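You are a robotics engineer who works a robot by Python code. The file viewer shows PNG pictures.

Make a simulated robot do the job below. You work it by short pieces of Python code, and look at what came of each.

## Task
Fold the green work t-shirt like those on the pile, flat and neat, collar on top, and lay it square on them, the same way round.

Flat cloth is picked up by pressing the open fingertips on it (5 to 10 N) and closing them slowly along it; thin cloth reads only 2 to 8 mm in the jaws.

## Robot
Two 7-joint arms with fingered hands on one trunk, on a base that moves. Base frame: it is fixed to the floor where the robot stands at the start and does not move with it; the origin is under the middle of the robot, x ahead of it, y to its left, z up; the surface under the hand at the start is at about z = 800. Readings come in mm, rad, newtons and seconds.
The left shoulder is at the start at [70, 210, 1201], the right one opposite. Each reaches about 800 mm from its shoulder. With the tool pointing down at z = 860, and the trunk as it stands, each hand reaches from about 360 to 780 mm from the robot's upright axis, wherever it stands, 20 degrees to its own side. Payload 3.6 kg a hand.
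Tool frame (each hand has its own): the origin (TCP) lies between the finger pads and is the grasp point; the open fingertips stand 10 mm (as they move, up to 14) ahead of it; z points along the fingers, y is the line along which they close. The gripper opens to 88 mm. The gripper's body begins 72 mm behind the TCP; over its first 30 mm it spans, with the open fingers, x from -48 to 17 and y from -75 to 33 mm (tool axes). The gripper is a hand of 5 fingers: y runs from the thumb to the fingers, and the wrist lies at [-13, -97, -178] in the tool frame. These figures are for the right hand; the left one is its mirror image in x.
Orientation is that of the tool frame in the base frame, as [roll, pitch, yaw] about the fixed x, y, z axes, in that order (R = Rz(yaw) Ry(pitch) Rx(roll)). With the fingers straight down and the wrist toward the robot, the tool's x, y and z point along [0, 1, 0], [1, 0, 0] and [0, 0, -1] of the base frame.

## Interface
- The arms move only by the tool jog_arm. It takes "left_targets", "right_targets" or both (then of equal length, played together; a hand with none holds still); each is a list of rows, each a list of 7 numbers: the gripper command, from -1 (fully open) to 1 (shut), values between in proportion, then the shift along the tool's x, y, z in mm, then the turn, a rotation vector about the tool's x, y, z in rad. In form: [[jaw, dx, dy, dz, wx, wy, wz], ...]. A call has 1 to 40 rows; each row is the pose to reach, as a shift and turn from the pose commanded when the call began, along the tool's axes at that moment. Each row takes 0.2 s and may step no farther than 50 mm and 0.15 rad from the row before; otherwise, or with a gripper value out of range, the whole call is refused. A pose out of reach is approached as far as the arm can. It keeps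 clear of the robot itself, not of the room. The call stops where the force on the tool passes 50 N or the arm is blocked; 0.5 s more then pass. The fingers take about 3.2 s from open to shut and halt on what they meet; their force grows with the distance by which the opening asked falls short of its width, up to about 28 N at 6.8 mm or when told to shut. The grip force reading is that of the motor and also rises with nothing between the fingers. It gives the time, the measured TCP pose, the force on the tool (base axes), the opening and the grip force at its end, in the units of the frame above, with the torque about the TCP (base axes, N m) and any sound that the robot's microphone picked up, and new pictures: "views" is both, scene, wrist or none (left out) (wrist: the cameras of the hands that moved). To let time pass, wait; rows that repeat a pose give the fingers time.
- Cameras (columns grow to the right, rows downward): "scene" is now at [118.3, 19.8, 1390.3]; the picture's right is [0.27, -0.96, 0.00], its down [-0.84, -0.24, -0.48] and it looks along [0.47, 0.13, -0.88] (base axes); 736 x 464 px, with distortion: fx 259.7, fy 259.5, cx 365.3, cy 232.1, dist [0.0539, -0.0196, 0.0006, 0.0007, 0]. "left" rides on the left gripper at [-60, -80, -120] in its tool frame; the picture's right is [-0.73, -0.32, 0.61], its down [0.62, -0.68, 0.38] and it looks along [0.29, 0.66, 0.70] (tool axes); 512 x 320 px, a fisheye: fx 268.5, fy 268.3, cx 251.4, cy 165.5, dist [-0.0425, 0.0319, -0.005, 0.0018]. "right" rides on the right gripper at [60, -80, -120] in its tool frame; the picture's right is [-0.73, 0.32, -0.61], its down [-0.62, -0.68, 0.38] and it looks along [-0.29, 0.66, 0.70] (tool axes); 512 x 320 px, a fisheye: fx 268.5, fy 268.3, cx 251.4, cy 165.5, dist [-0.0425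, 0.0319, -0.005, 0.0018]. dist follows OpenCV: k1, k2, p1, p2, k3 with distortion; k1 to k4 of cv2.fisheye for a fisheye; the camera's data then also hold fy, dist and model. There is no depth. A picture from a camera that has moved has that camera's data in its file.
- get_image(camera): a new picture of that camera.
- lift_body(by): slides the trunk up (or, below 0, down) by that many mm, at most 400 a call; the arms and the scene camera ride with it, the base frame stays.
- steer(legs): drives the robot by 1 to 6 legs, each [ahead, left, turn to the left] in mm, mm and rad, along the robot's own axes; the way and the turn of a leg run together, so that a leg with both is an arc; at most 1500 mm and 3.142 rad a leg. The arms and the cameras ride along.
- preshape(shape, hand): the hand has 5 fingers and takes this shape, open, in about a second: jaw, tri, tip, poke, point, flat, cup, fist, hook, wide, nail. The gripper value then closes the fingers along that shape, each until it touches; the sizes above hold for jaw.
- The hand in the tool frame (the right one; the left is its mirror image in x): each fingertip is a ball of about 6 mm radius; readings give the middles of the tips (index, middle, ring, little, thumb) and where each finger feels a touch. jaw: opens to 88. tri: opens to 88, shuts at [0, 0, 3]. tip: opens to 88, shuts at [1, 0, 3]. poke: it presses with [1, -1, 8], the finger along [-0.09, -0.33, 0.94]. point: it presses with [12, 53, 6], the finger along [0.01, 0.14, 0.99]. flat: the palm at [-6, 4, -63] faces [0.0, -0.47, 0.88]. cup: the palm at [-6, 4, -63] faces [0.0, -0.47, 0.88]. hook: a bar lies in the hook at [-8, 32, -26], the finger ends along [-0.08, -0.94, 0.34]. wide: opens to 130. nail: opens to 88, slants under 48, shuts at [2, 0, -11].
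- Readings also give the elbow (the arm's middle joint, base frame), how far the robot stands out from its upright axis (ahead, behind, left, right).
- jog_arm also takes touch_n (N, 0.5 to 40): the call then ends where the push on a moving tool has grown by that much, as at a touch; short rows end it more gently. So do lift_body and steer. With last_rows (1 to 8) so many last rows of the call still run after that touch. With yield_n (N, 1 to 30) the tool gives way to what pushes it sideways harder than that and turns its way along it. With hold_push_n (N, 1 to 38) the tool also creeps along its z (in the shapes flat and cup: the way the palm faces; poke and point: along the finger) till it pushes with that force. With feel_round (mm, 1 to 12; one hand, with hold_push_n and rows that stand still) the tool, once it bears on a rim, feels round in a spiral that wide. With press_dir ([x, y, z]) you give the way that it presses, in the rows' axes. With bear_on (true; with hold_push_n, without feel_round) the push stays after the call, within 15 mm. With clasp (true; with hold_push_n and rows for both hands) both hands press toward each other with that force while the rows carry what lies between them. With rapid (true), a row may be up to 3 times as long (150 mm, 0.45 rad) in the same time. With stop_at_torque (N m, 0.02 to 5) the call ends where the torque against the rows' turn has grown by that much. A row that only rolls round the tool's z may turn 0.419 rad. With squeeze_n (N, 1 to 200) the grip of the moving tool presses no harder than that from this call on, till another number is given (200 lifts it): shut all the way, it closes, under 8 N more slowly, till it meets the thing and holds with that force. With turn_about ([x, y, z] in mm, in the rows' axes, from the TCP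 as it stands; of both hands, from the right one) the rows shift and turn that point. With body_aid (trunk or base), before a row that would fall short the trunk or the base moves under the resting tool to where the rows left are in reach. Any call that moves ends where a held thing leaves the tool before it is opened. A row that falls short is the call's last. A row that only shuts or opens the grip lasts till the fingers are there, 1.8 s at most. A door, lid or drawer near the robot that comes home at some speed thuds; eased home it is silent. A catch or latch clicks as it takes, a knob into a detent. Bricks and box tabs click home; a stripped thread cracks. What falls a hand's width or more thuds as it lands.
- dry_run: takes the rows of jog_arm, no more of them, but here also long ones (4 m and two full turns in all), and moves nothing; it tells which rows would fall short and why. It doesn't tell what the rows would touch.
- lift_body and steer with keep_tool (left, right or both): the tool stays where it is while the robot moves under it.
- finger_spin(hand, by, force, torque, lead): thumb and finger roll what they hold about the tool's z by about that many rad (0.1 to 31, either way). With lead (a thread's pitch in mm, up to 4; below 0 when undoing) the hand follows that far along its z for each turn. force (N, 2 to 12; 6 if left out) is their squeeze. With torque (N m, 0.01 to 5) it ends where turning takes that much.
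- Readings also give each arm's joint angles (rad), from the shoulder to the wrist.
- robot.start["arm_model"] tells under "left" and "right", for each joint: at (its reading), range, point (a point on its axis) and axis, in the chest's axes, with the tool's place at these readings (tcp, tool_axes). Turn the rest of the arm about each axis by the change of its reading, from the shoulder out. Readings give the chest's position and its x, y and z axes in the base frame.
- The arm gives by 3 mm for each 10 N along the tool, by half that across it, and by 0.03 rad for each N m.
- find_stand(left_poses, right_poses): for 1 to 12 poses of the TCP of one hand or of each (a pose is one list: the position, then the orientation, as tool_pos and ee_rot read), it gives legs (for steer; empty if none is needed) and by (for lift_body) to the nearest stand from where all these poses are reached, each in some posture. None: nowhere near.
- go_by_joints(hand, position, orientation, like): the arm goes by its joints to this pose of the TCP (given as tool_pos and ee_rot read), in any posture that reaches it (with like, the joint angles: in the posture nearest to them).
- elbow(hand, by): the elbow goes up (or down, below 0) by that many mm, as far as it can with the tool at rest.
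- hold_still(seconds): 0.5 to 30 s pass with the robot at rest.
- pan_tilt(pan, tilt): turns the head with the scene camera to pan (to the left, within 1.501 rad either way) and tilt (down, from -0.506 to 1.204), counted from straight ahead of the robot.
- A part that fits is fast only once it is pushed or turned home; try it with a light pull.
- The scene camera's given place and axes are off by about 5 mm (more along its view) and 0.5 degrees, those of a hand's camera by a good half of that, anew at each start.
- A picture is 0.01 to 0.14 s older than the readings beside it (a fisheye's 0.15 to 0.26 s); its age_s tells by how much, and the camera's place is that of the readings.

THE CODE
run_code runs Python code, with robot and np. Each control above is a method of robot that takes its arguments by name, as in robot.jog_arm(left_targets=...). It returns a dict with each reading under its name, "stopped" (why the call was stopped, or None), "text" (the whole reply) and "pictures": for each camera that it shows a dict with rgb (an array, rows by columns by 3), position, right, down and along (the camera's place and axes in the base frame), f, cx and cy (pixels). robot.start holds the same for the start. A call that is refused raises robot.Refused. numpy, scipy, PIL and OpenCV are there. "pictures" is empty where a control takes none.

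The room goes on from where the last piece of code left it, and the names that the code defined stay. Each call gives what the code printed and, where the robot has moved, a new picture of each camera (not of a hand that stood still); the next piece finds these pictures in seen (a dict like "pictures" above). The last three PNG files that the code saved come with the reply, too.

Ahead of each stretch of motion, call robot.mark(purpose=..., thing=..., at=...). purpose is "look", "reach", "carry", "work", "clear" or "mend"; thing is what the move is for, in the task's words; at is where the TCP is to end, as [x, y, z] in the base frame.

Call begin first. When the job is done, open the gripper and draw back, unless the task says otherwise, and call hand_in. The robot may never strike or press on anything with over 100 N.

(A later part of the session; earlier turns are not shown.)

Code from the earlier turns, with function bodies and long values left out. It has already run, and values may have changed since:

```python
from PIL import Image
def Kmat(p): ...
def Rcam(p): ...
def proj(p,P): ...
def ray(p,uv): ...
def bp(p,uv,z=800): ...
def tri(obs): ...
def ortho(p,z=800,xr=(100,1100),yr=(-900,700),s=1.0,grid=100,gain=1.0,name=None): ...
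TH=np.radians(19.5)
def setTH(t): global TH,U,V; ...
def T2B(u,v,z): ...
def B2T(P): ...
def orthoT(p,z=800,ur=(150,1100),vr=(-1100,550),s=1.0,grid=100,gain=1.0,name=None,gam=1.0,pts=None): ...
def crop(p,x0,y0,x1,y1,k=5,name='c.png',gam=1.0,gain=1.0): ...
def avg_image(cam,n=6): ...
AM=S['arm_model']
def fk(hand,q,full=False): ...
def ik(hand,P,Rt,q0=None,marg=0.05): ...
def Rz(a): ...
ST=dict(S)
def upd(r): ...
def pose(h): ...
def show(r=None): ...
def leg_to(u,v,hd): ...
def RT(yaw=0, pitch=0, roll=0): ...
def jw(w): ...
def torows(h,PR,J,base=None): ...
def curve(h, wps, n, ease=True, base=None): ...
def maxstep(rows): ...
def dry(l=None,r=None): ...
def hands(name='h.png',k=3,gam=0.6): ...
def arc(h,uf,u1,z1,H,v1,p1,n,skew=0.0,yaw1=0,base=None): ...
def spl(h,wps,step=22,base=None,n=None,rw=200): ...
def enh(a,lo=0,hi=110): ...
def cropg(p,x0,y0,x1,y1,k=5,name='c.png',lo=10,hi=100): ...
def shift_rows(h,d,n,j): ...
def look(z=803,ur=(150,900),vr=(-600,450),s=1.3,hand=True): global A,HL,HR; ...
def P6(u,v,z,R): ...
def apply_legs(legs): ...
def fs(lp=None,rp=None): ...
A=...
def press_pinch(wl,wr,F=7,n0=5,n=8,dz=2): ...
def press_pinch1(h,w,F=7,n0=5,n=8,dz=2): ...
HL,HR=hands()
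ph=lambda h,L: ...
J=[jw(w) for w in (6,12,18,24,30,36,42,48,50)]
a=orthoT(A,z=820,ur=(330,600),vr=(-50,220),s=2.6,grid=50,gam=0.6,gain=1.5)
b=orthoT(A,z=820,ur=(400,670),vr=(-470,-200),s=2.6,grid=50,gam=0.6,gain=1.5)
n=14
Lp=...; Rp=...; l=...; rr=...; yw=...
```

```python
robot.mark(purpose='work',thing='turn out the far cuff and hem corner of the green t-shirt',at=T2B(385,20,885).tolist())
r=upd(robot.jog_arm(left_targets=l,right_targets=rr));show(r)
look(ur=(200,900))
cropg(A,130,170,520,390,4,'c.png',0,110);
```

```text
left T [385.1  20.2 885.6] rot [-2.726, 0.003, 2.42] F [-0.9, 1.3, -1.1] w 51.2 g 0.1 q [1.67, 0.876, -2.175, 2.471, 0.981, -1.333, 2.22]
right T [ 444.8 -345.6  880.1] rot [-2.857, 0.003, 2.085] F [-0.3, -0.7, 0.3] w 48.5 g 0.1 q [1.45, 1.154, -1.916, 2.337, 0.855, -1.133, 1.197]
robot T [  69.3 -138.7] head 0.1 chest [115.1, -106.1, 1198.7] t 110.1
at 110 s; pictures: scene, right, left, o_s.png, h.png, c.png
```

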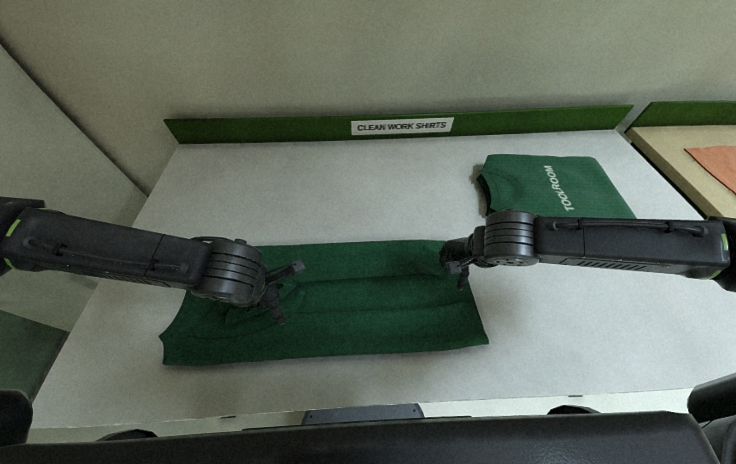

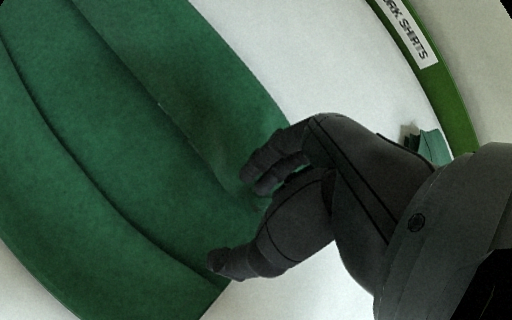

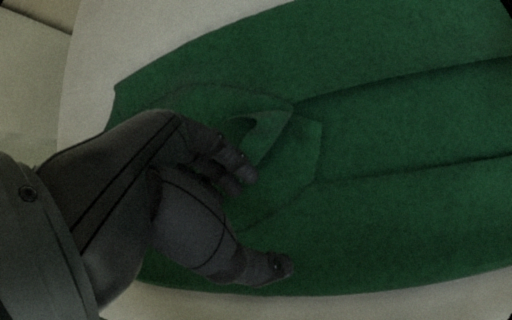

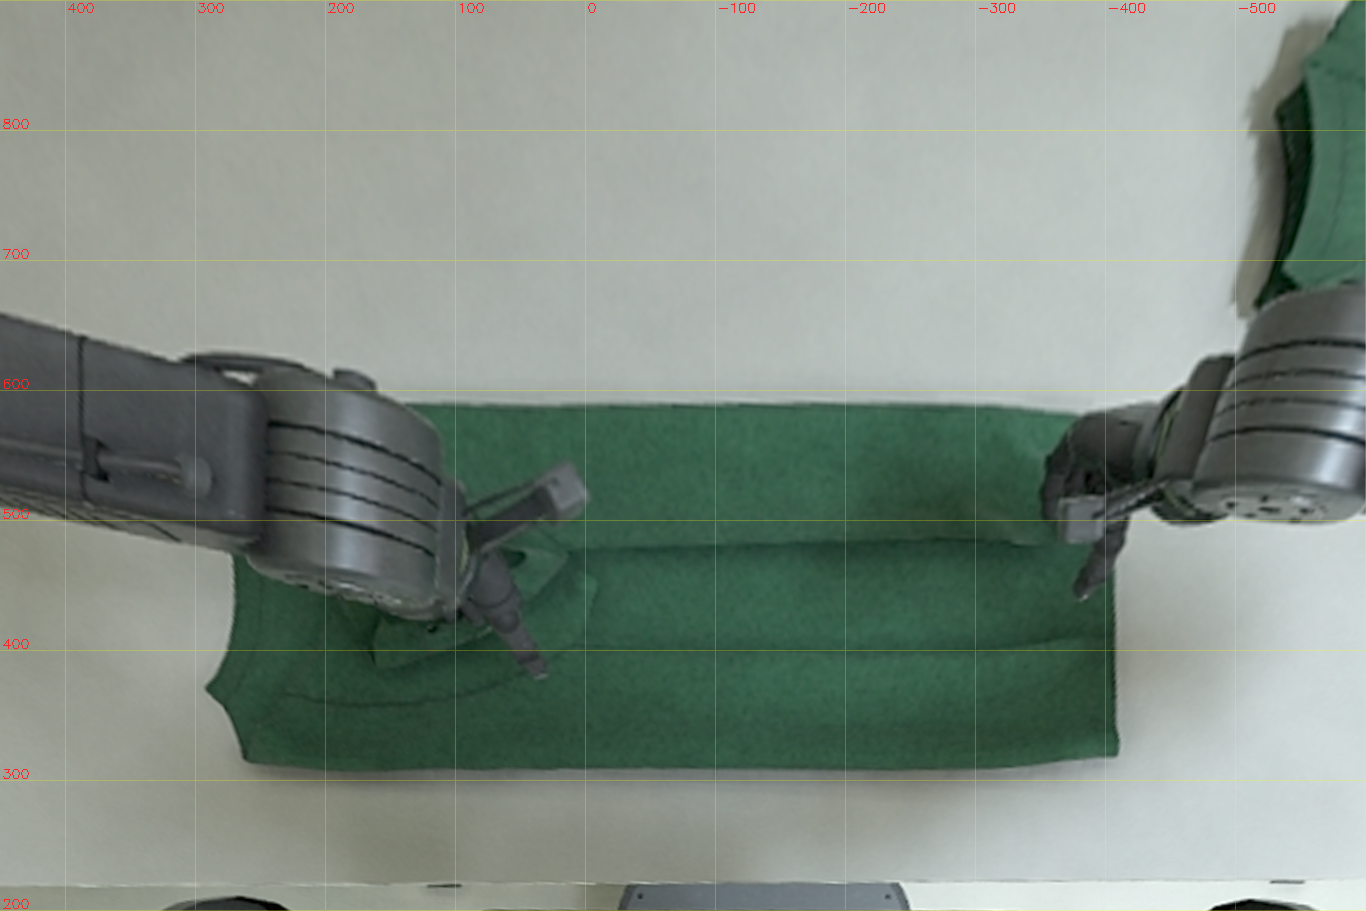

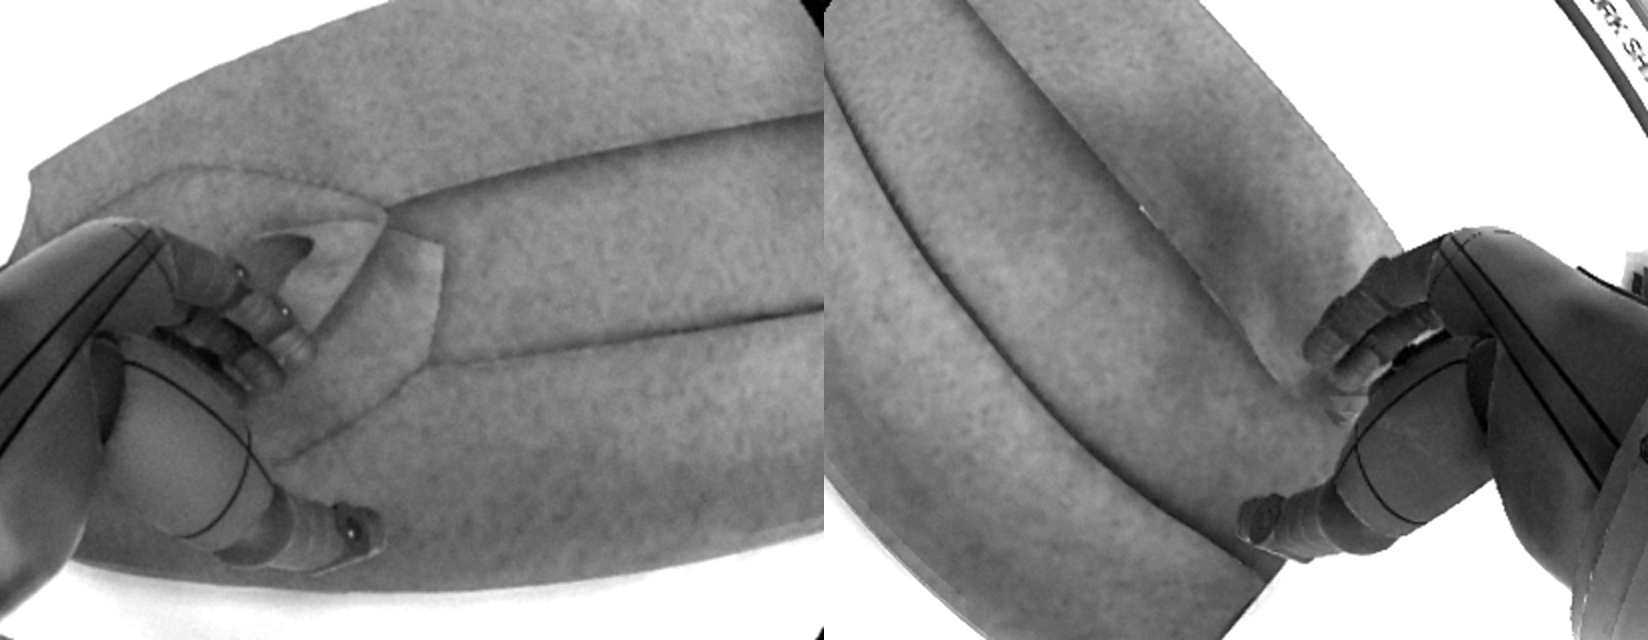

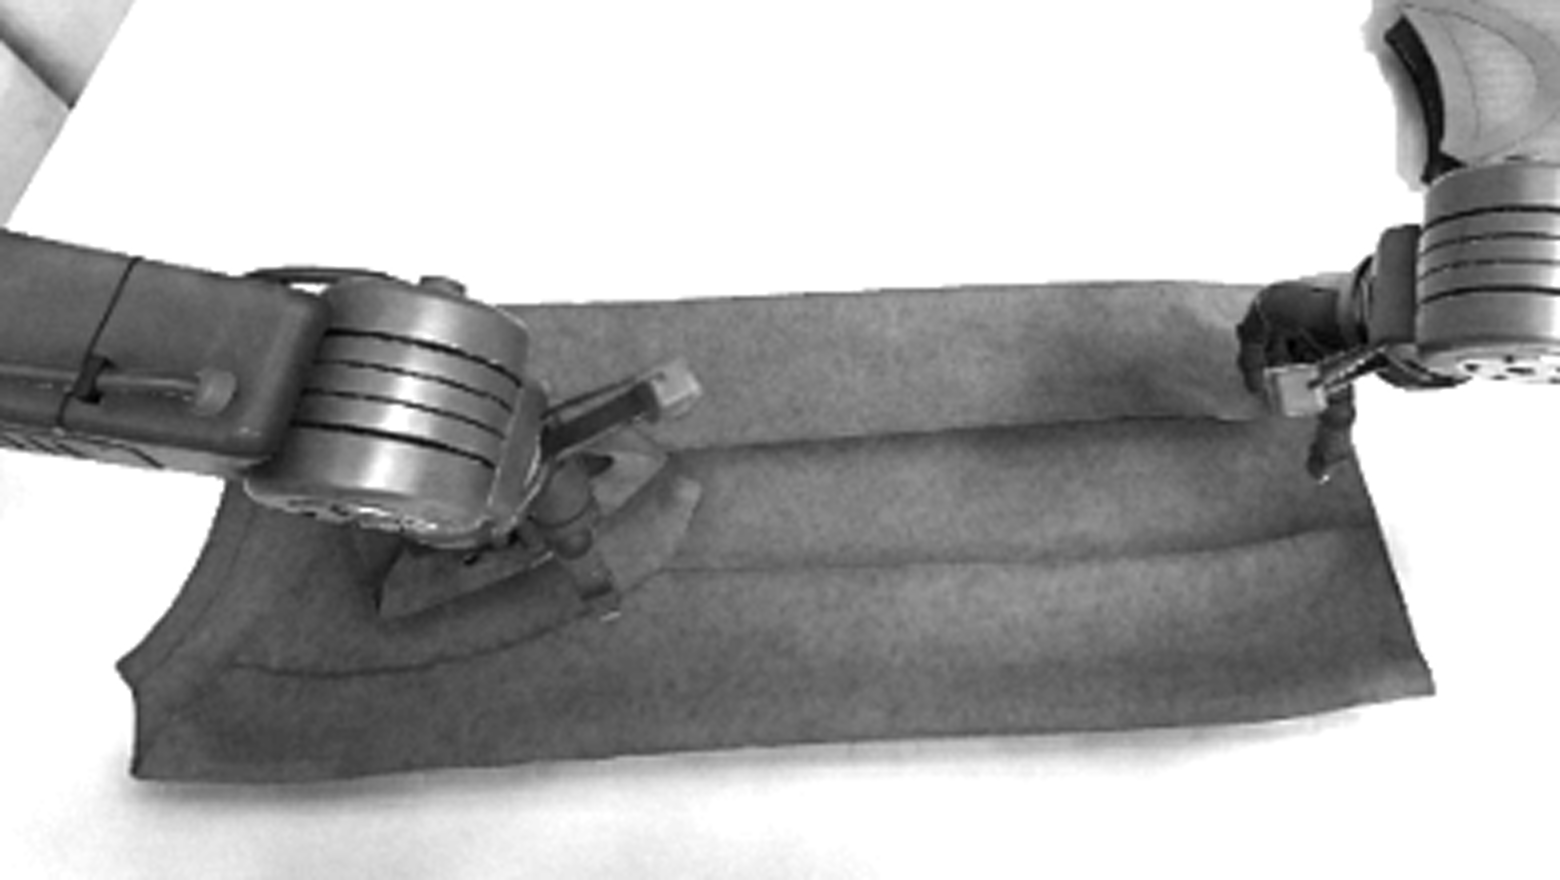

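```python
def stance_now():
    x,y,a=ST['robot x, y, heading'];t=B2T([x,y,0]);return (t[0],t[1],np.degrees(a-TH),ST['chest position'][2]-1200)
def emu(st,p,R):
    u,v,h,dz=st;u0,v0,h0,dz0=stance_now()
    Q=Rz(np.radians(h0-h))
    return T2B(u0,v0,dz0)+Q@(T2B(*p)-T2B(u,v,dz)),Q@R
def emu_dry(seq,pr=True):
    # seq: list of (stance,(pl,Rl),(pr,Rr))
    l=torows('left',[emu(s,*a) for s,a,b in seq],[1]*len(seq));rr=torows('right',[emu(s,*b) for s,a,b in seq],[1]*len(seq))
    t=robot.dry_run(left_targets=l,right_targets=rr)['text']
    t=' | '.join(x.split('; with body_aid')[0] for x in t.split('\n') if 'fingertips' not in x)
    if pr:print(t)
    return t
def chestpose(st,p,R):
    u,v,h,dz=st;Q=Rz(-(TH+np.radians(h)))
    return Q@(T2B(*p)-T2B(u,v,1200+dz))-np.array([3,4,0]),Q@R
def ikseq(hand,seq,q0=None,pr=False):
    q=np.array(ST[hand+'_joint angles']) if q0 is None else q0;out=[]
    for s,a,b in seq:
        P,R=chestpose(s,*(a if hand=='left' else b));q,e=ik(hand,P,R,q,marg=0.06);out.append((q,e))
        if pr:print(hand,q.round(2),round(e,1))
    return out
def hemseq(S3,S4,yl=90,yr=90,zp=1085,vp=-80):
    def both(s,v,z,pt): return (s,((340,v,z),RT(yl,pt*np.sign(yl))),((546,v,z),RT(yr,pt*np.sign(yr))))
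    return [both(S3,-372,880,0),both(S3,-372,812,0),both(S3,-230,950,0),both(S3,vp,zp,0),both(S4,vp,zp,0),both(S4,70,970,-10),both(S4,215,845,-20)]
import time
t0=time.time()
for h in (30,45,60):
  for ur in (-100,0,80):
    for vr in (-480,-600,-720):
      S3=(ur,vr,h,130);seq=hemseq(S3,S3)[:4]
      el=[round(e) for q,e in ikseq('left',seq)];er=[round(e) for q,e in ikseq('right',seq)]
      print(S3,el,er)
print(time.time()-t0)
```

```text
(-100, -480, 30, 130) [41, 42, 0, 0] [0, 15, 8, 52]
(-100, -600, 30, 130) [0, 0, 0, 0] [21, 48, 60, 120]
(-100, -720, 30, 130) [0, 0, 0, 0] [71, 98, 127, 200]
(0, -480, 30, 130) [29, 26, 0, 0] [0, 0, 0, 0]
(0, -600, 30, 130) [1, 0, 0, 0] [0, 0, 6, 72]
(0, -720, 30, 130) [0, 0, 0, 0] [17, 44, 77, 158]
(80, -480, 30, 130) [49, 39, 31, 0] [0, 0, 0, 0]
(80, -600, 30, 130) [34, 25, 1, 0] [0, 0, 0, 42]
(80, -720, 30, 130) [5, 0, 0, 0] [0, 7, 45, 134]
(-100, -480, 45, 130) [81, 80, 27, 0] [0, 0, 0, 11]
(-100, -600, 45, 130) [36, 41, 0, 0] [0, 13, 19, 75]
(-100, -720, 45, 130) [4, 27, 0, 24] [31, 58, 82, 152]
(0, -480, 45, 130) [61, 55, 2, 0] [0, 0, 0, 0]
(0, -600, 45, 130) [11, 8, 0, 0] [0, 0, 0, 28]
(0, -720, 45, 130) [0, 0, 0, 0] [0, 5, 33, 108]
(80, -480, 45, 130) [55, 48, 6, 0] [0, 0, 0, 0]
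(80, -600, 45, 130) [8, 3, 0, 0] [0, 0, 0, 0]
(80, -720, 45, 130) [0, 0, 0, 0] [0, 0, 0, 80]
(-100, -480, 60, 130) [114, 118, 71, 32] [0, 0, 0, 0]
(-100, -600, 60, 130) [78, 89, 42, 32] [0, 0, 0, 34]
(-100, -720, 60, 130) [57, 75, 46, 69] [0, 25, 42, 106]
(0, -480, 60, 130) [88, 63, 68, 94] [0, 0, 0, 0]
(0, -600, 60, 130) [43, 35, 0, 0] [0, 0, 0, 0]
(0, -720, 60, 130) [2, 7, 0, 8] [0, 0, 0, 63]
(80, -480, 60, 130) [77, 66, 20, 0] [0, 0, 0, 0]
(80, -600, 60, 130) [28, 22, 0, 0] [0, 0, 0, 0]
(80, -720, 60, 130) [0, 0, 0, 0] [0, 0, 0, 35]
20.49430799484253
at 110 s; pictures: none, as the robot has not moved
```

```python
# fast IK (damped least squares with limits)
AX={h:np.array([np.array(a)/np.linalg.norm(a) for a in AM[h]['axis']]) for h in('left','right')}
PT={h:np.array(AM[h]['point']) for h in('left','right')}
def rod(a,t):
    K=np.array([[0,-a[2],a[1]],[a[2],0,-a[0]],[-a[1],a[0],0]]);return np.eye(3)+np.sin(t)*K+(1-np.cos(t))*K@K
def fkj(h,q):
    m=AM[h];R=np.eye(3);t=np.zeros(3);ps=[];as_=[]
    for i in range(7):
        a=AX[h][i];p=PT[h][i];ps.append(R@p+t);as_.append(R@a)
        Ri=rod(a,q[i]-m['at'][i]);t=R@(p-Ri@p)+t;R=R@Ri
    return R@np.array(m['tcp'])+t,R@np.array(m['tool_axes']).T,np.array(ps),np.array(as_)
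RNG=np.array(AM['left']['range'])
def ikf(h,P,Rt,q0,marg=0.08,it=40):
    lo=RNG[:,0]+marg;hi=RNG[:,1]-marg;lo[3]=0.35;q=np.clip(np.array(q0,float),lo,hi)
    for k in range(it):
        p,R,ps,a=fkj(h,q);E=Rt@R.T
        w=np.array([E[2,1]-E[1,2],E[0,2]-E[2,0],E[1,0]-E[0,1]])/2;s=np.linalg.norm(w);c=(np.trace(E)-1)/2
        if s>1e-9:w=w/s*np.arctan2(s,c)
        e=np.r_[P-p,200*w]
        if np.linalg.norm(e)<0.5:break
        J=np.vstack([np.cross(a,p-ps).T,200*a.T]);free=np.ones(7,bool)
        for _ in range(3):
            Jf=J*free;dq=Jf.T@np.linalg.solve(Jf@Jf.T+300*np.eye(6),e)
            bad=((q<=lo+1e-6)&(dq<0))|((q>=hi-1e-6)&(dq>0))
            if not (bad&free).any():break
            free&=~bad
        dq*=min(1,0.4/np.abs(dq).max());q=np.clip(q+dq,lo,hi)
    return q,np.linalg.norm(e),ps
QS=[np.array(x) for x in ([1.3,0.8,-1.9,1.6,0.8,-0.7,1.3],[0.8,0.2,-0.6,1.4,0.3,-0.5,1.5])]
def best(h,st,p,R):
    P,Rt=chestpose(st,p,R);b=None
    for q0 in QS:
        q,e,ps=ikf(h,P,Rt,q0)
        if b is None or e<b[1]:b=(q,e,ps)
        if e<1:break
    return b
t0=time.time()
print('pickup, yaw 90 pitch 40')
for dz in (0,150):
  for h in (30,45,60):
    for ur in (0,80,160):
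      s=''
      for vr in (-200,-300,-400,-500,-600,-700):
        st=(ur,vr,h,dz)
        a=best('left',st,(345,-50,825),RT(90,40));b=best('right',st,(545,-50,825),RT(90,40))
        s+='  %3d/%3d'%(a[1],b[1])
      print(dz,h,ur,s)
print(time.time()-t0)
print('final, yaw -95 pitch -20')
for dz in (0,150):
  for h in (-15,-30,-45):
    for ur in (120,200):
      s=''
      for vr in (-450,-550,-650,-750,-850):
        st=(ur,vr,h,dz)
        a=best('left',st,(805,-855,885),RT(-95,-20));b=best('right',st,(605,-875,885),RT(-95,-20))
        s+='  %3d/%3d'%(a[1],b[1])
      print(dz,h,ur,s)
```

```text
pickup, yaw 90 pitch 40
0 30 0    90/  0   55/  0   20/  0    0/ 34    0/ 96    0/169
0 30 80    69/  0   35/  0    1/  0    0/  0    0/ 61    0/144
0 30 160    49/  0   14/  0    0/  0    0/  0    0/ 44    0/128
0 45 0    90/  0   59/  0   29/  0    0/  0    0/ 50    0/120
0 45 80    61/  0   31/  0    3/  0    0/  0    0/ 15    0/ 88
0 45 160    33/  0    4/  0    0/  0    0/  0    0/  0    0/ 63
0 60 0    90/  0   66/  0   42/  0   20/  0    4/  9   33/ 72
0 60 80    53/  0   30/  0    9/  0    0/  0    0/  0    0/ 40
0 60 160    18/  0    0/  0    0/  0    0/  0    0/  0    0/ 15
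150 30 0    90/  6   53/ 26   17/ 59    0/107    5/167   30/237
150 30 80    72/  0   35/  0    0/ 24    0/ 73    0/135    0/215
150 30 160    55/  0   18/  0    0/  0    0/ 45    0/109    0/193
150 45 0    96/  0   64/  0   35/ 27   22/ 68   36/123   64/194
150 45 80    69/  0   37/  0    7/  0    0/ 35    0/ 92   25/161
150 45 160    45/  0   12/  0    0/  0    0/  9    0/ 68    0/139
150 60 0   104/  0   78/  0   59/  2   54/ 36   70/ 84  103/145
150 60 80    67/  0   42/  0   20/  0   10/  4   28/ 53   61/117
150 60 160    36/  0   10/  0    0/  0    0/  0    0/ 30   24/ 95
3.1732513904571533
final, yaw -95 pitch -20
0 -15 120   161/  0  109/  0   67/  0   32/  0    8/  0
0 -15 200   129/  0   65/  0   19/  0    0/  0    0/  2
0 -30 120   116/  0   66/  0   25/  0    0/  0    0/ 39
0 -30 200    75/  0   23/  0    0/  0    0/  0    0/ 16
0 -45 120    73/ 12   27/  4    0/ 20    0/ 52    0/ 94
0 -45 200    33/  0    0/  0    0/  0    0/ 20    0/ 65
150 -15 120   197/  0  145/  0  101/  0   66/  0   42/  0
150 -15 200   158/  0  100/  0   54/  0   17/  0    0/  6
150 -30 120   151/  7  101/  0   59/  0   28/  9    7/ 47
150 -30 200   111/  0   58/  0   14/  0    0/  0    0/ 19
150 -45 120   108/ 47   61/ 32   23/ 47    0/ 66    0/113
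150 -45 200    68/  0   18/  0    0/  0    0/ 22    0/ 61
at 110 s; pictures: none, as the robot has not moved
```

```python
def ev(st,items):
    return max(max(best('left',st,*a)[1],best('right',st,*b)[1]) for a,b in items)
def pr2(v,z,pt,yl=70,yr=90): return (((342,v,z),RT(yl,pt)),((546,v,z),RT(yr,pt)))
first=[pr2(-372,812,0),pr2(-230,950,5),pr2(-85,1085,15)]
second=[pr2(-85,1085,15),pr2(70,965,0),pr2(215,845,-20)]
for nm,items,vrs in (('first',first,(-450,-500,-550,-600,-650,-700)),('second',second,(-100,-150,-200,-250,-300,-350))):
  print(nm,vrs)
  for dz in (80,):
    for h in (30,45):
      for ur in (0,70,140):
        print(dz,h,ur,[int(ev((ur,vr,h,dz),items)) for vr in vrs])
for yw in (45,-30,-45):
    for d in (640,700,760):
        R=RT(yw);c=np.array([180,-500 if yw>0 else -650])+d*np.array([np.cos(np.radians(yw)),np.sin(np.radians(yw))]);s=210*np.array([-np.sin(np.radians(yw)),np.cos(np.radians(yw))])
        print(yw,d,end=' ');r=robot.find_stand(left_poses=[P6(*(c+s),900,R)],right_poses=[P6(*(c-s),900,R)]);print(apply_legs(r['legs']) if r.get('legs') else r['text'],r.get('by'))
```

```text
first (-450, -500, -550, -600, -650, -700)
80 30 0 [34, 13, 12, 43, 77, 113]
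80 30 70 [22, 34, 30, 17, 49, 91]
80 30 140 [54, 69, 54, 43, 31, 79]
80 45 0 [43, 31, 17, 0, 30, 64]
80 45 70 [19, 9, 1, 0, 1, 36]
80 45 140 [9, 10, 7, 9, 1, 13]
second (-100, -150, -200, -250, -300, -350)
80 30 0 [87, 62, 77, 107, 139, 173]
80 30 70 [84, 59, 49, 80, 116, 154]
80 30 140 [56, 44, 37, 62, 112, 154]
80 45 0 [117, 92, 67, 65, 96, 129]
80 45 70 [80, 73, 58, 39, 71, 104]
80 45 140 [39, 33, 31, 31, 50, 85]
45 640 (array([ 144., -139.]), np.float64(15.1)) 0.0
45 700 (array([ 219., -138.]), np.float64(15.1)) 0.0
45 760 (array([219., -63.]), np.float64(15.1)) 0.0
-30 640 (array([ 220., -738.]), np.float64(-14.9)) 0.0
-30 700 (array([ 220., -738.]), np.float64(-14.9)) -100.0
-30 760 legs: None
by: None None
-45 640 (array([ 220., -738.]), np.float64(-14.9)) -100.0
-45 700 (array([ 220., -738.]), np.float64(-14.9)) -100.0
-45 760 legs: None
by: None None
at 110 s; pictures: scene
```

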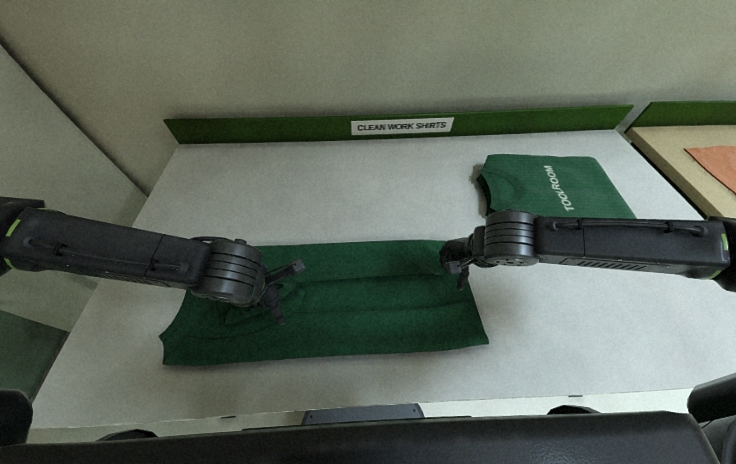

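```python
def fmap(st,fl,fr,vs,zs):
    print(st,'v:',vs[0],'..',vs[-1],'step',vs[1]-vs[0])
    for z in zs:
        s=''
        for v in vs:
            a=best('left',st,*fl(v,z))[1]<1.5;b=best('right',st,*fr(v,z))[1]<1.5
            s+=' #' if a and b else (' l' if a else (' r' if b else ' .'))
        print('%5d'%z,s)
zs=(1110,1060,1010,960,900,812)
vs=list(range(-450,51,50))
fmap((70,-600,45,100),lambda v,z:((342,v,z),RT(70)),lambda v,z:((546,v,z),RT(90)),vs,zs)
fmap((70,-550,35,100),lambda v,z:((342,v,z),RT(50)),lambda v,z:((546,v,z),RT(90)),vs,zs)
vs=list(range(-500,101,50))
fmap((20,-250,0,100),lambda v,z:((342,v,z),RT(-90)),lambda v,z:((546,v,z),RT(90)),vs,zs)
fmap((20,-300,15,100),lambda v,z:((342,v,z),RT(-70)),lambda v,z:((546,v,z),RT(90)),vs,zs)
fmap((20,-350,20,100),lambda v,z:((342,v,z),RT(0)),lambda v,z:((546,v,z),RT(90)),vs,zs)
```

```text
(70, -600, 45, 100) v: -450 .. 50 step 50
 1110  r # # # # # # # l l l
 1060  r # # # # # # # l l l
 1010  r # # # # # # # l l l
  960  r r # # # # # l l l l
  900  r r # # # # # l l l l
  812  # # # # # # l l l l l
(70, -550, 35, 100) v: -450 .. 50 step 50
 1110  # # # # # # # # l l l
 1060  r # # # # # # # l l l
 1010  r # # # # # # # l l l
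  960  r r # # # # # # l l l
  900  r # # # # # # l l l l
  812  # # # # # # l l l l l
(20, -250, 0, 100) v: -500 .. 100 step 50
 1110  # # # # # # # # # # l l l
 1060  # # # # # # # # # # l l l
 1010  # # # # # # # # # # l l l
  960  # # # # # # # # # # l l l
  900  # # # # # # # # # l l l l
  812  # # # # # # # # l l l l l
(20, -300, 15, 100) v: -500 .. 100 step 50
 1110  # # # # # # # # # # # l l
 1060  # # # # # # # # # # # l l
 1010  # # # # # # # # # # # l l
  960  # # # # # # # # # # # l l
  900  # # # # # # # # # # l l l
  812  # # # # # # # # # l l l l
(20, -350, 20, 100) v: -500 .. 100 step 50
 1110  r r # # # r r r r r # l l
 1060  r r # # # # r r r r # l l
 1010  r r r # # # # r # # # l l
  960  r r r # # # # # # # l l l
  900  r r # # # # # # # # l l l
  812  r # # # # # # # l l l l l
at 110 s; pictures: none, as the robot has not moved
```

```python
def hem_path(pk=1065,yl=-90,yr=90):
    # (v,z,pitch left,pitch right)
    K=[(-366,870,0,0),(-366,813,2,2),(-290,900,5,5),(-190,990,15,10),(-80,pk,25,15),(0,1000,25,10),(90,920,25,5),(172,845,25,0)]
    return [(((338,v,z),RT(yl,a)),((536,v,z),RT(yr,b))) for v,z,a,b in K]
for st in [(20,-20,0,0),(20,-60,0,0),(20,-60,10,0),(40,-60,5,0),(20,-100,15,0),(0,-60,10,0),(20,-60,10,50),(40,-100,15,50)]:
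    it=hem_path()
    print(st,[int(best('left',st,*a)[1]) for a,b in it],[int(best('right',st,*b)[1]) for a,b in it])
    emu_dry([(st,a,b) for a,b in it])
```

```text
(20, -20, 0, 0) [71, 66, 0, 0, 0, 0, 0, 0] [0, 0, 0, 0, 0, 0, 0, 0]
left hand would fall short: row 1, 2, 3 (row 1: the arm would meet the robot's body; short by 31.0 mm and 0.122 rad; another posture of the arm reaches the last pose
(20, -60, 0, 0) [4, 3, 0, 0, 0, 0, 0, 0] [0, 0, 0, 0, 0, 0, 0, 7]
right hand would fall short: row 8 (row 8: the arm would meet the robot's body; short by 5.0 mm and 0.0 rad; the last pose is in reach with the trunk moved by -50.0 mm
(20, -60, 10, 0) [94, 89, 0, 0, 0, 0, 0, 0] [0, 0, 0, 0, 0, 0, 0, 0]
left hand would fall short: row 1, 2, 3 (row 1: the arm would meet the robot's body; short by 46.0 mm and 0.192 rad; another posture of the arm reaches the last pose
(40, -60, 5, 0) [61, 46, 0, 0, 0, 0, 0, 0] [0, 0, 0, 0, 0, 0, 0, 0]
left hand would fall short: row 1, 2 (row 1: the arm would meet the robot's body; short by 18.0 mm and 0.087 rad; another posture of the arm reaches the last pose
(20, -100, 15, 0) [81, 64, 0, 0, 0, 0, 0, 0] [0, 0, 0, 0, 0, 0, 0, 0]
left hand would fall short: row 1, 2, 3 (row 1: the arm would meet the robot's body; short by 33.0 mm and 0.157 rad; another posture of the arm reaches the last pose
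(0, -60, 10, 0) [98, 93, 0, 0, 0, 0, 0, 0] [0, 0, 0, 0, 0, 0, 0, 0]
left hand would fall short: row 1, 2, 3 (row 1: the arm would meet the robot's body; short by 47.0 mm and 0.209 rad; another posture of the arm reaches the last pose
(20, -60, 10, 50) [98, 73, 0, 0, 0, 0, 0, 0] [0, 0, 0, 0, 0, 0, 0, 0]
left hand would fall short: row 1, 2, 3 (row 1: the arm would meet the robot's body; short by 54.0 mm and 0.227 rad; another posture of the arm reaches the last pose
(40, -100, 15, 50) [73, 68, 0, 0, 0, 0, 0, 0] [0, 0, 0, 0, 0, 0, 0, 0]
left hand would fall short: row 1, 2, 3 (row 1: the arm would meet the robot's body; short by 40.0 mm and 0.175 rad; another posture of the arm reaches the last pose
at 110 s; pictures: scene
```

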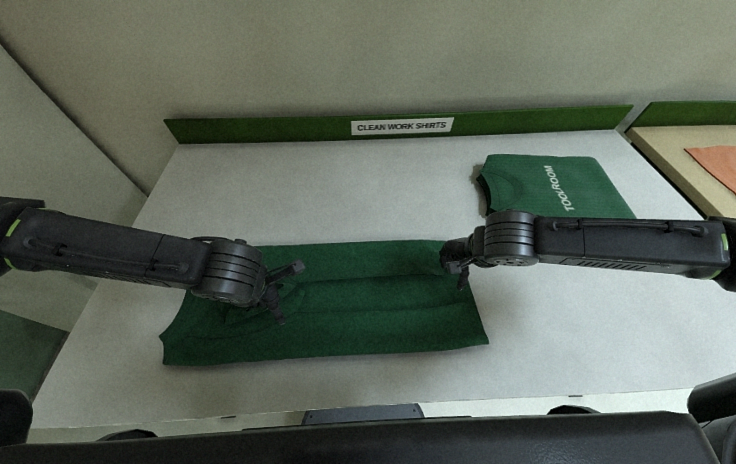

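```python
def hem_path(pk=1065,yl=-90,yr=90):
    K=[(-370,870,0,0),(-370,810,3,3),(-290,900,5,5),(-190,990,15,10),(-80,pk,25,15),(0,1000,25,10),(90,920,25,8),(172,845,25,8),(205,842,25,12)]
    return [(((338,v,z),RT(yl,a)),((536,v,z),RT(yr,b))) for v,z,a,b in K]
for st in [(20,-65,0,0),(35,-65,0,0),(50,-65,0,0),(69,-65,0,0),(35,-50,0,0),(35,-80,0,0),(50,-80,0,0),(35,-30,-4,0),(50,-30,-4,0)]:
    it=hem_path()
    print(st,end=' ');emu_dry([(st,a,b) for a,b in it])
```

```text
(20, -65, 0, 0) right hand would fall short: row 9 (row 9: the arm would meet the robot's body; short by 25.0 mm and 0.052 rad; the last pose is in reach with the trunk moved by -50.0 mm
(35, -65, 0, 0) right hand would fall short: row 9 (row 9: the arm would meet the robot's body; short by 7.0 mm and 0.017 rad; the last pose is in reach with the trunk moved by -50.0 mm
(50, -65, 0, 0) left hand would fall short: row 5, 6 (row 5: joint 4 at its end (1 is at the shoulder); short by 7.0 mm and 0.017 rad; another posture of the arm reaches the last pose
(69, -65, 0, 0) left hand would fall short: row 5, 6, 7, 8 (row 5: joint 4 at its end (1 is at the shoulder); short by 50.0 mm and 0.07 rad; another posture of the arm reaches the last pose
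(35, -50, 0, 0) left hand would fall short: row 1, 2 (row 1: the arm would meet the robot's body; short by 4.0 mm and 0.017 rad; another posture of the arm reaches the last pose
(35, -80, 0, 0) right hand would fall short: row 9 (row 9: the arm would meet the robot's body; short by 25.0 mm and 0.052 rad; the last pose is in reach with the trunk moved by -50.0 mm
(50, -80, 0, 0) left hand would fall short: row 5, 6 (row 5: joint 4 at its end (1 is at the shoulder); short by 21.0 mm and 0.035 rad; another posture of the arm reaches the last pose | right hand would fall short: row 9 (row 9: the arm would meet the robot's body; short by 10.0 mm and 0.017 rad; the last pose is in reach with the trunk moved by -50.0 mm
(35, -30, -4, 0) left hand would fall short: row 2 (row 2: the arm would meet the robot's body; short by 60.0 mm and 0.052 rad; another posture of the arm reaches the last pose
(50, -30, -4, 0) left hand would fall short: row 2, 5, 6, 7 (row 2: the arm would meet the robot's body; short by 53.0 mm and 0.052 rad; another posture of the arm reaches the last pose
at 110 s; pictures: scene
```

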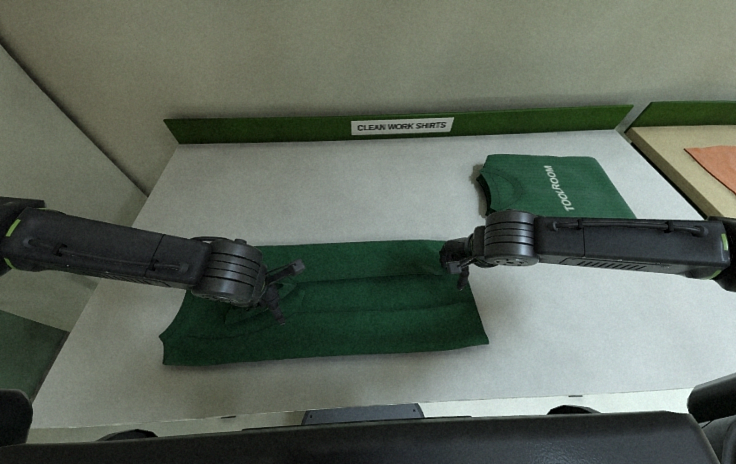

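```python
robot.mark(purpose='reach',thing='hem corners of the green t-shirt',at=T2B(536,-364,815).tolist())
r=upd(robot.steer(legs=[leg_to(36,-64,0)]));show(r)
n=19
Lp=spl('left',[((362,-110,905),RT(-30,-10)),((342,-310,890),RT(-80,0)),((339,-368,862),RT(-90,3))],n=n)
Rp=spl('right',[((500,-330,895),RT(55,-5)),((536,-364,862),RT(90,3))],n=n)
l=torows('left',Lp,[jw(50)]*n);rr=torows('right',Rp,[jw(50)]*n)
print(maxstep(l),maxstep(rr))
print(min(np.linalg.norm(a[0]-b[0]) for a,b in zip(Lp,Rp)))
ok=dry(l,rr)
```

```text
left T [351.5  94.8 885.3] rot [-2.726, 0.005, 2.418] F [-0.4, 1.7, -0.6] w 51.2 g 0.0 q [1.669, 0.876, -2.175, 2.471, 0.979, -1.333, 2.22]
right T [ 410.2 -270.9  880.4] rot [-2.861, 0.005, 2.084] F [-0.7, -0.1, 1.0] w 48.5 g 0.1 q [1.449, 1.154, -1.916, 2.339, 0.848, -1.133, 1.201]
robot T [ 37.9 -63.7] head -0.2 chest [57.6, -46.1, 1198.8] t 111.6
(np.float64(30.4), np.float64(0.147)) (np.float64(11.4), np.float64(0.091))
191.0988537033226
every row is in reach
at 112 s; pictures: scene, right, left
```

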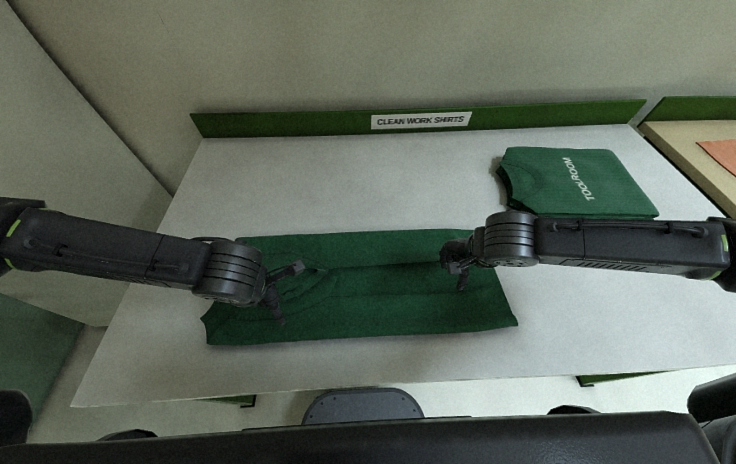

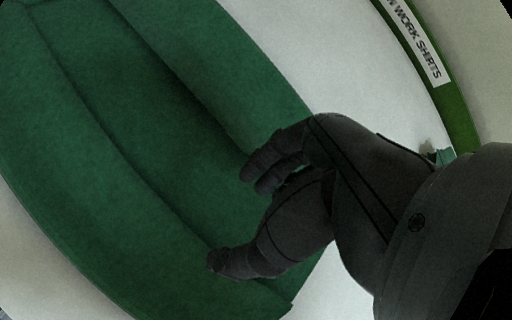

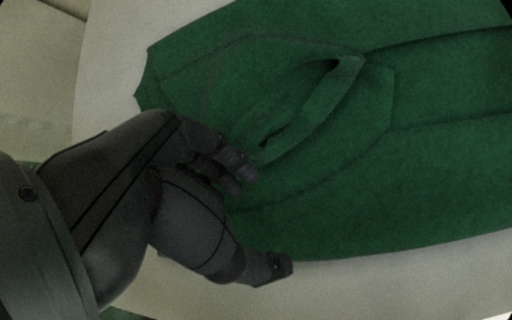

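```python
r=upd(robot.jog_arm(left_targets=l,right_targets=rr));show(r)
look(ur=(200,900),hand=False)
HL=avg_image('left',5);HR=avg_image('right',5)
a=orthoT(HL,z=810,ur=(250,520),vr=(-470,-200),s=2.6,grid=50,gam=0.6,gain=1.3)
b=orthoT(HR,z=810,ur=(380,650),vr=(-470,-200),s=2.6,grid=50,gam=0.7,gain=1.2)
Image.fromarray(np.hstack([a,b])).save('o_h.png')
```

```text
left T [ 339.9 -369.3  861.1] rot [3.095, 0.0, 0.346] F [-0.3, 1.1, 0.3] w 51.2 g 0.0 q [1.117, -0.295, -1.7, 1.365, 1.016, -0.81, 0.195]
right T [ 536.5 -365.8  860.9] rot [3.086, -0.002, -2.805] F [-0.7, 0.1, 0.4] w 48.5 g 0.1 q [1.311, 1.031, -1.716, 1.323, 2.297, -1.079, -1.604]
robot T [ 37.9 -63.7] head -0.2 chest [60.5, -49.6, 1198.0] t 116.7
at 117 s; pictures: scene, right, left, o_s.png, o_h.png
```

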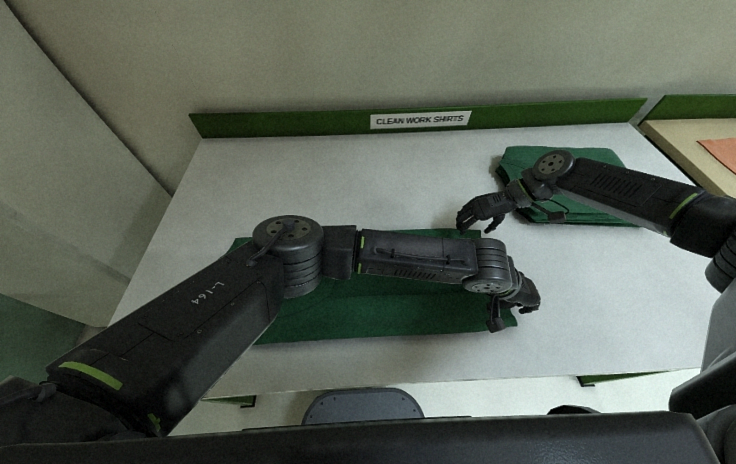

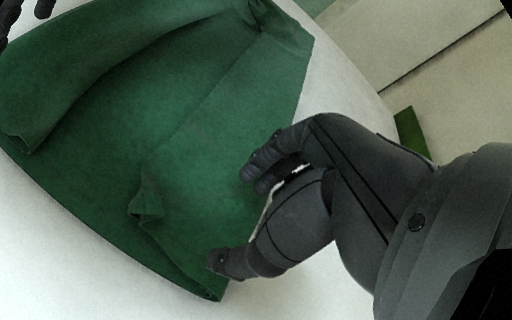

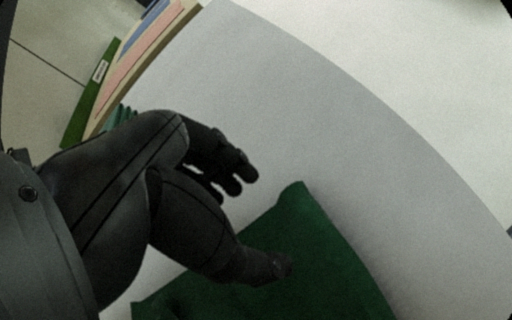

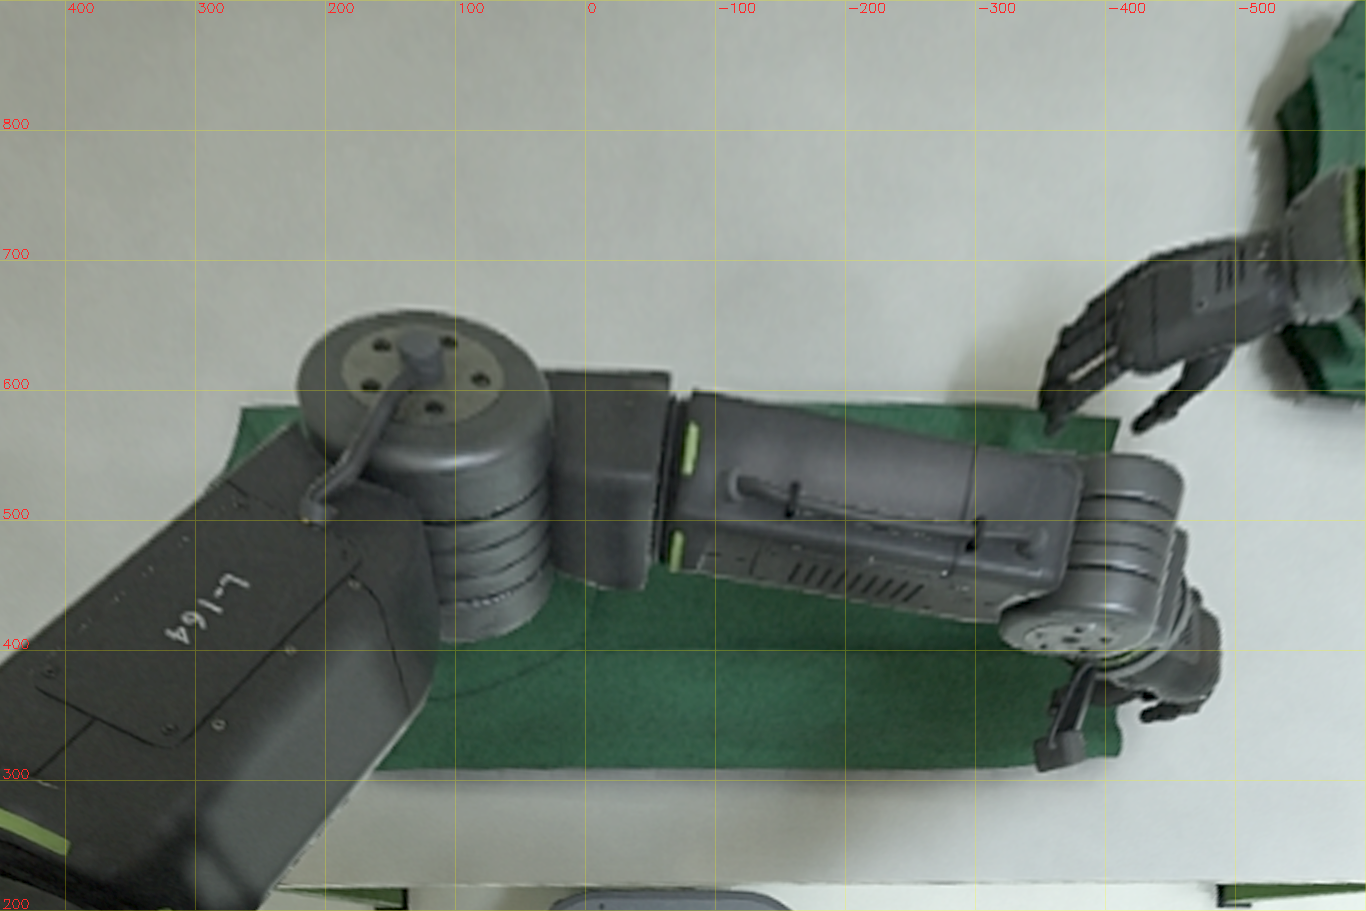

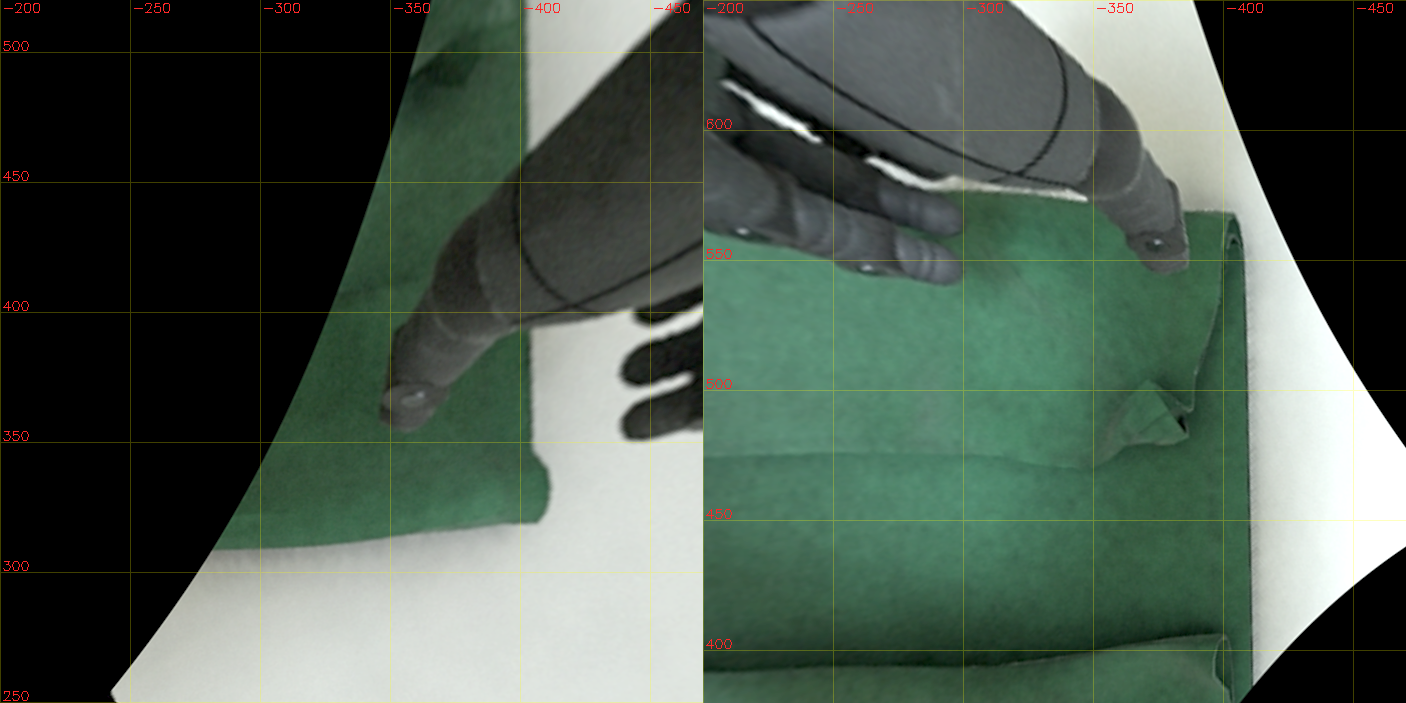

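```python
HR=avg_image('right',12)
crop(HR,0,110,260,320,6,'c.png',gam=0.6,gain=1.6)
crop(HR,170,0,340,90,8,'c2.png',gam=0.6,gain=1.6)
```

```text
at 117 s; pictures: c.png, c2.png
```

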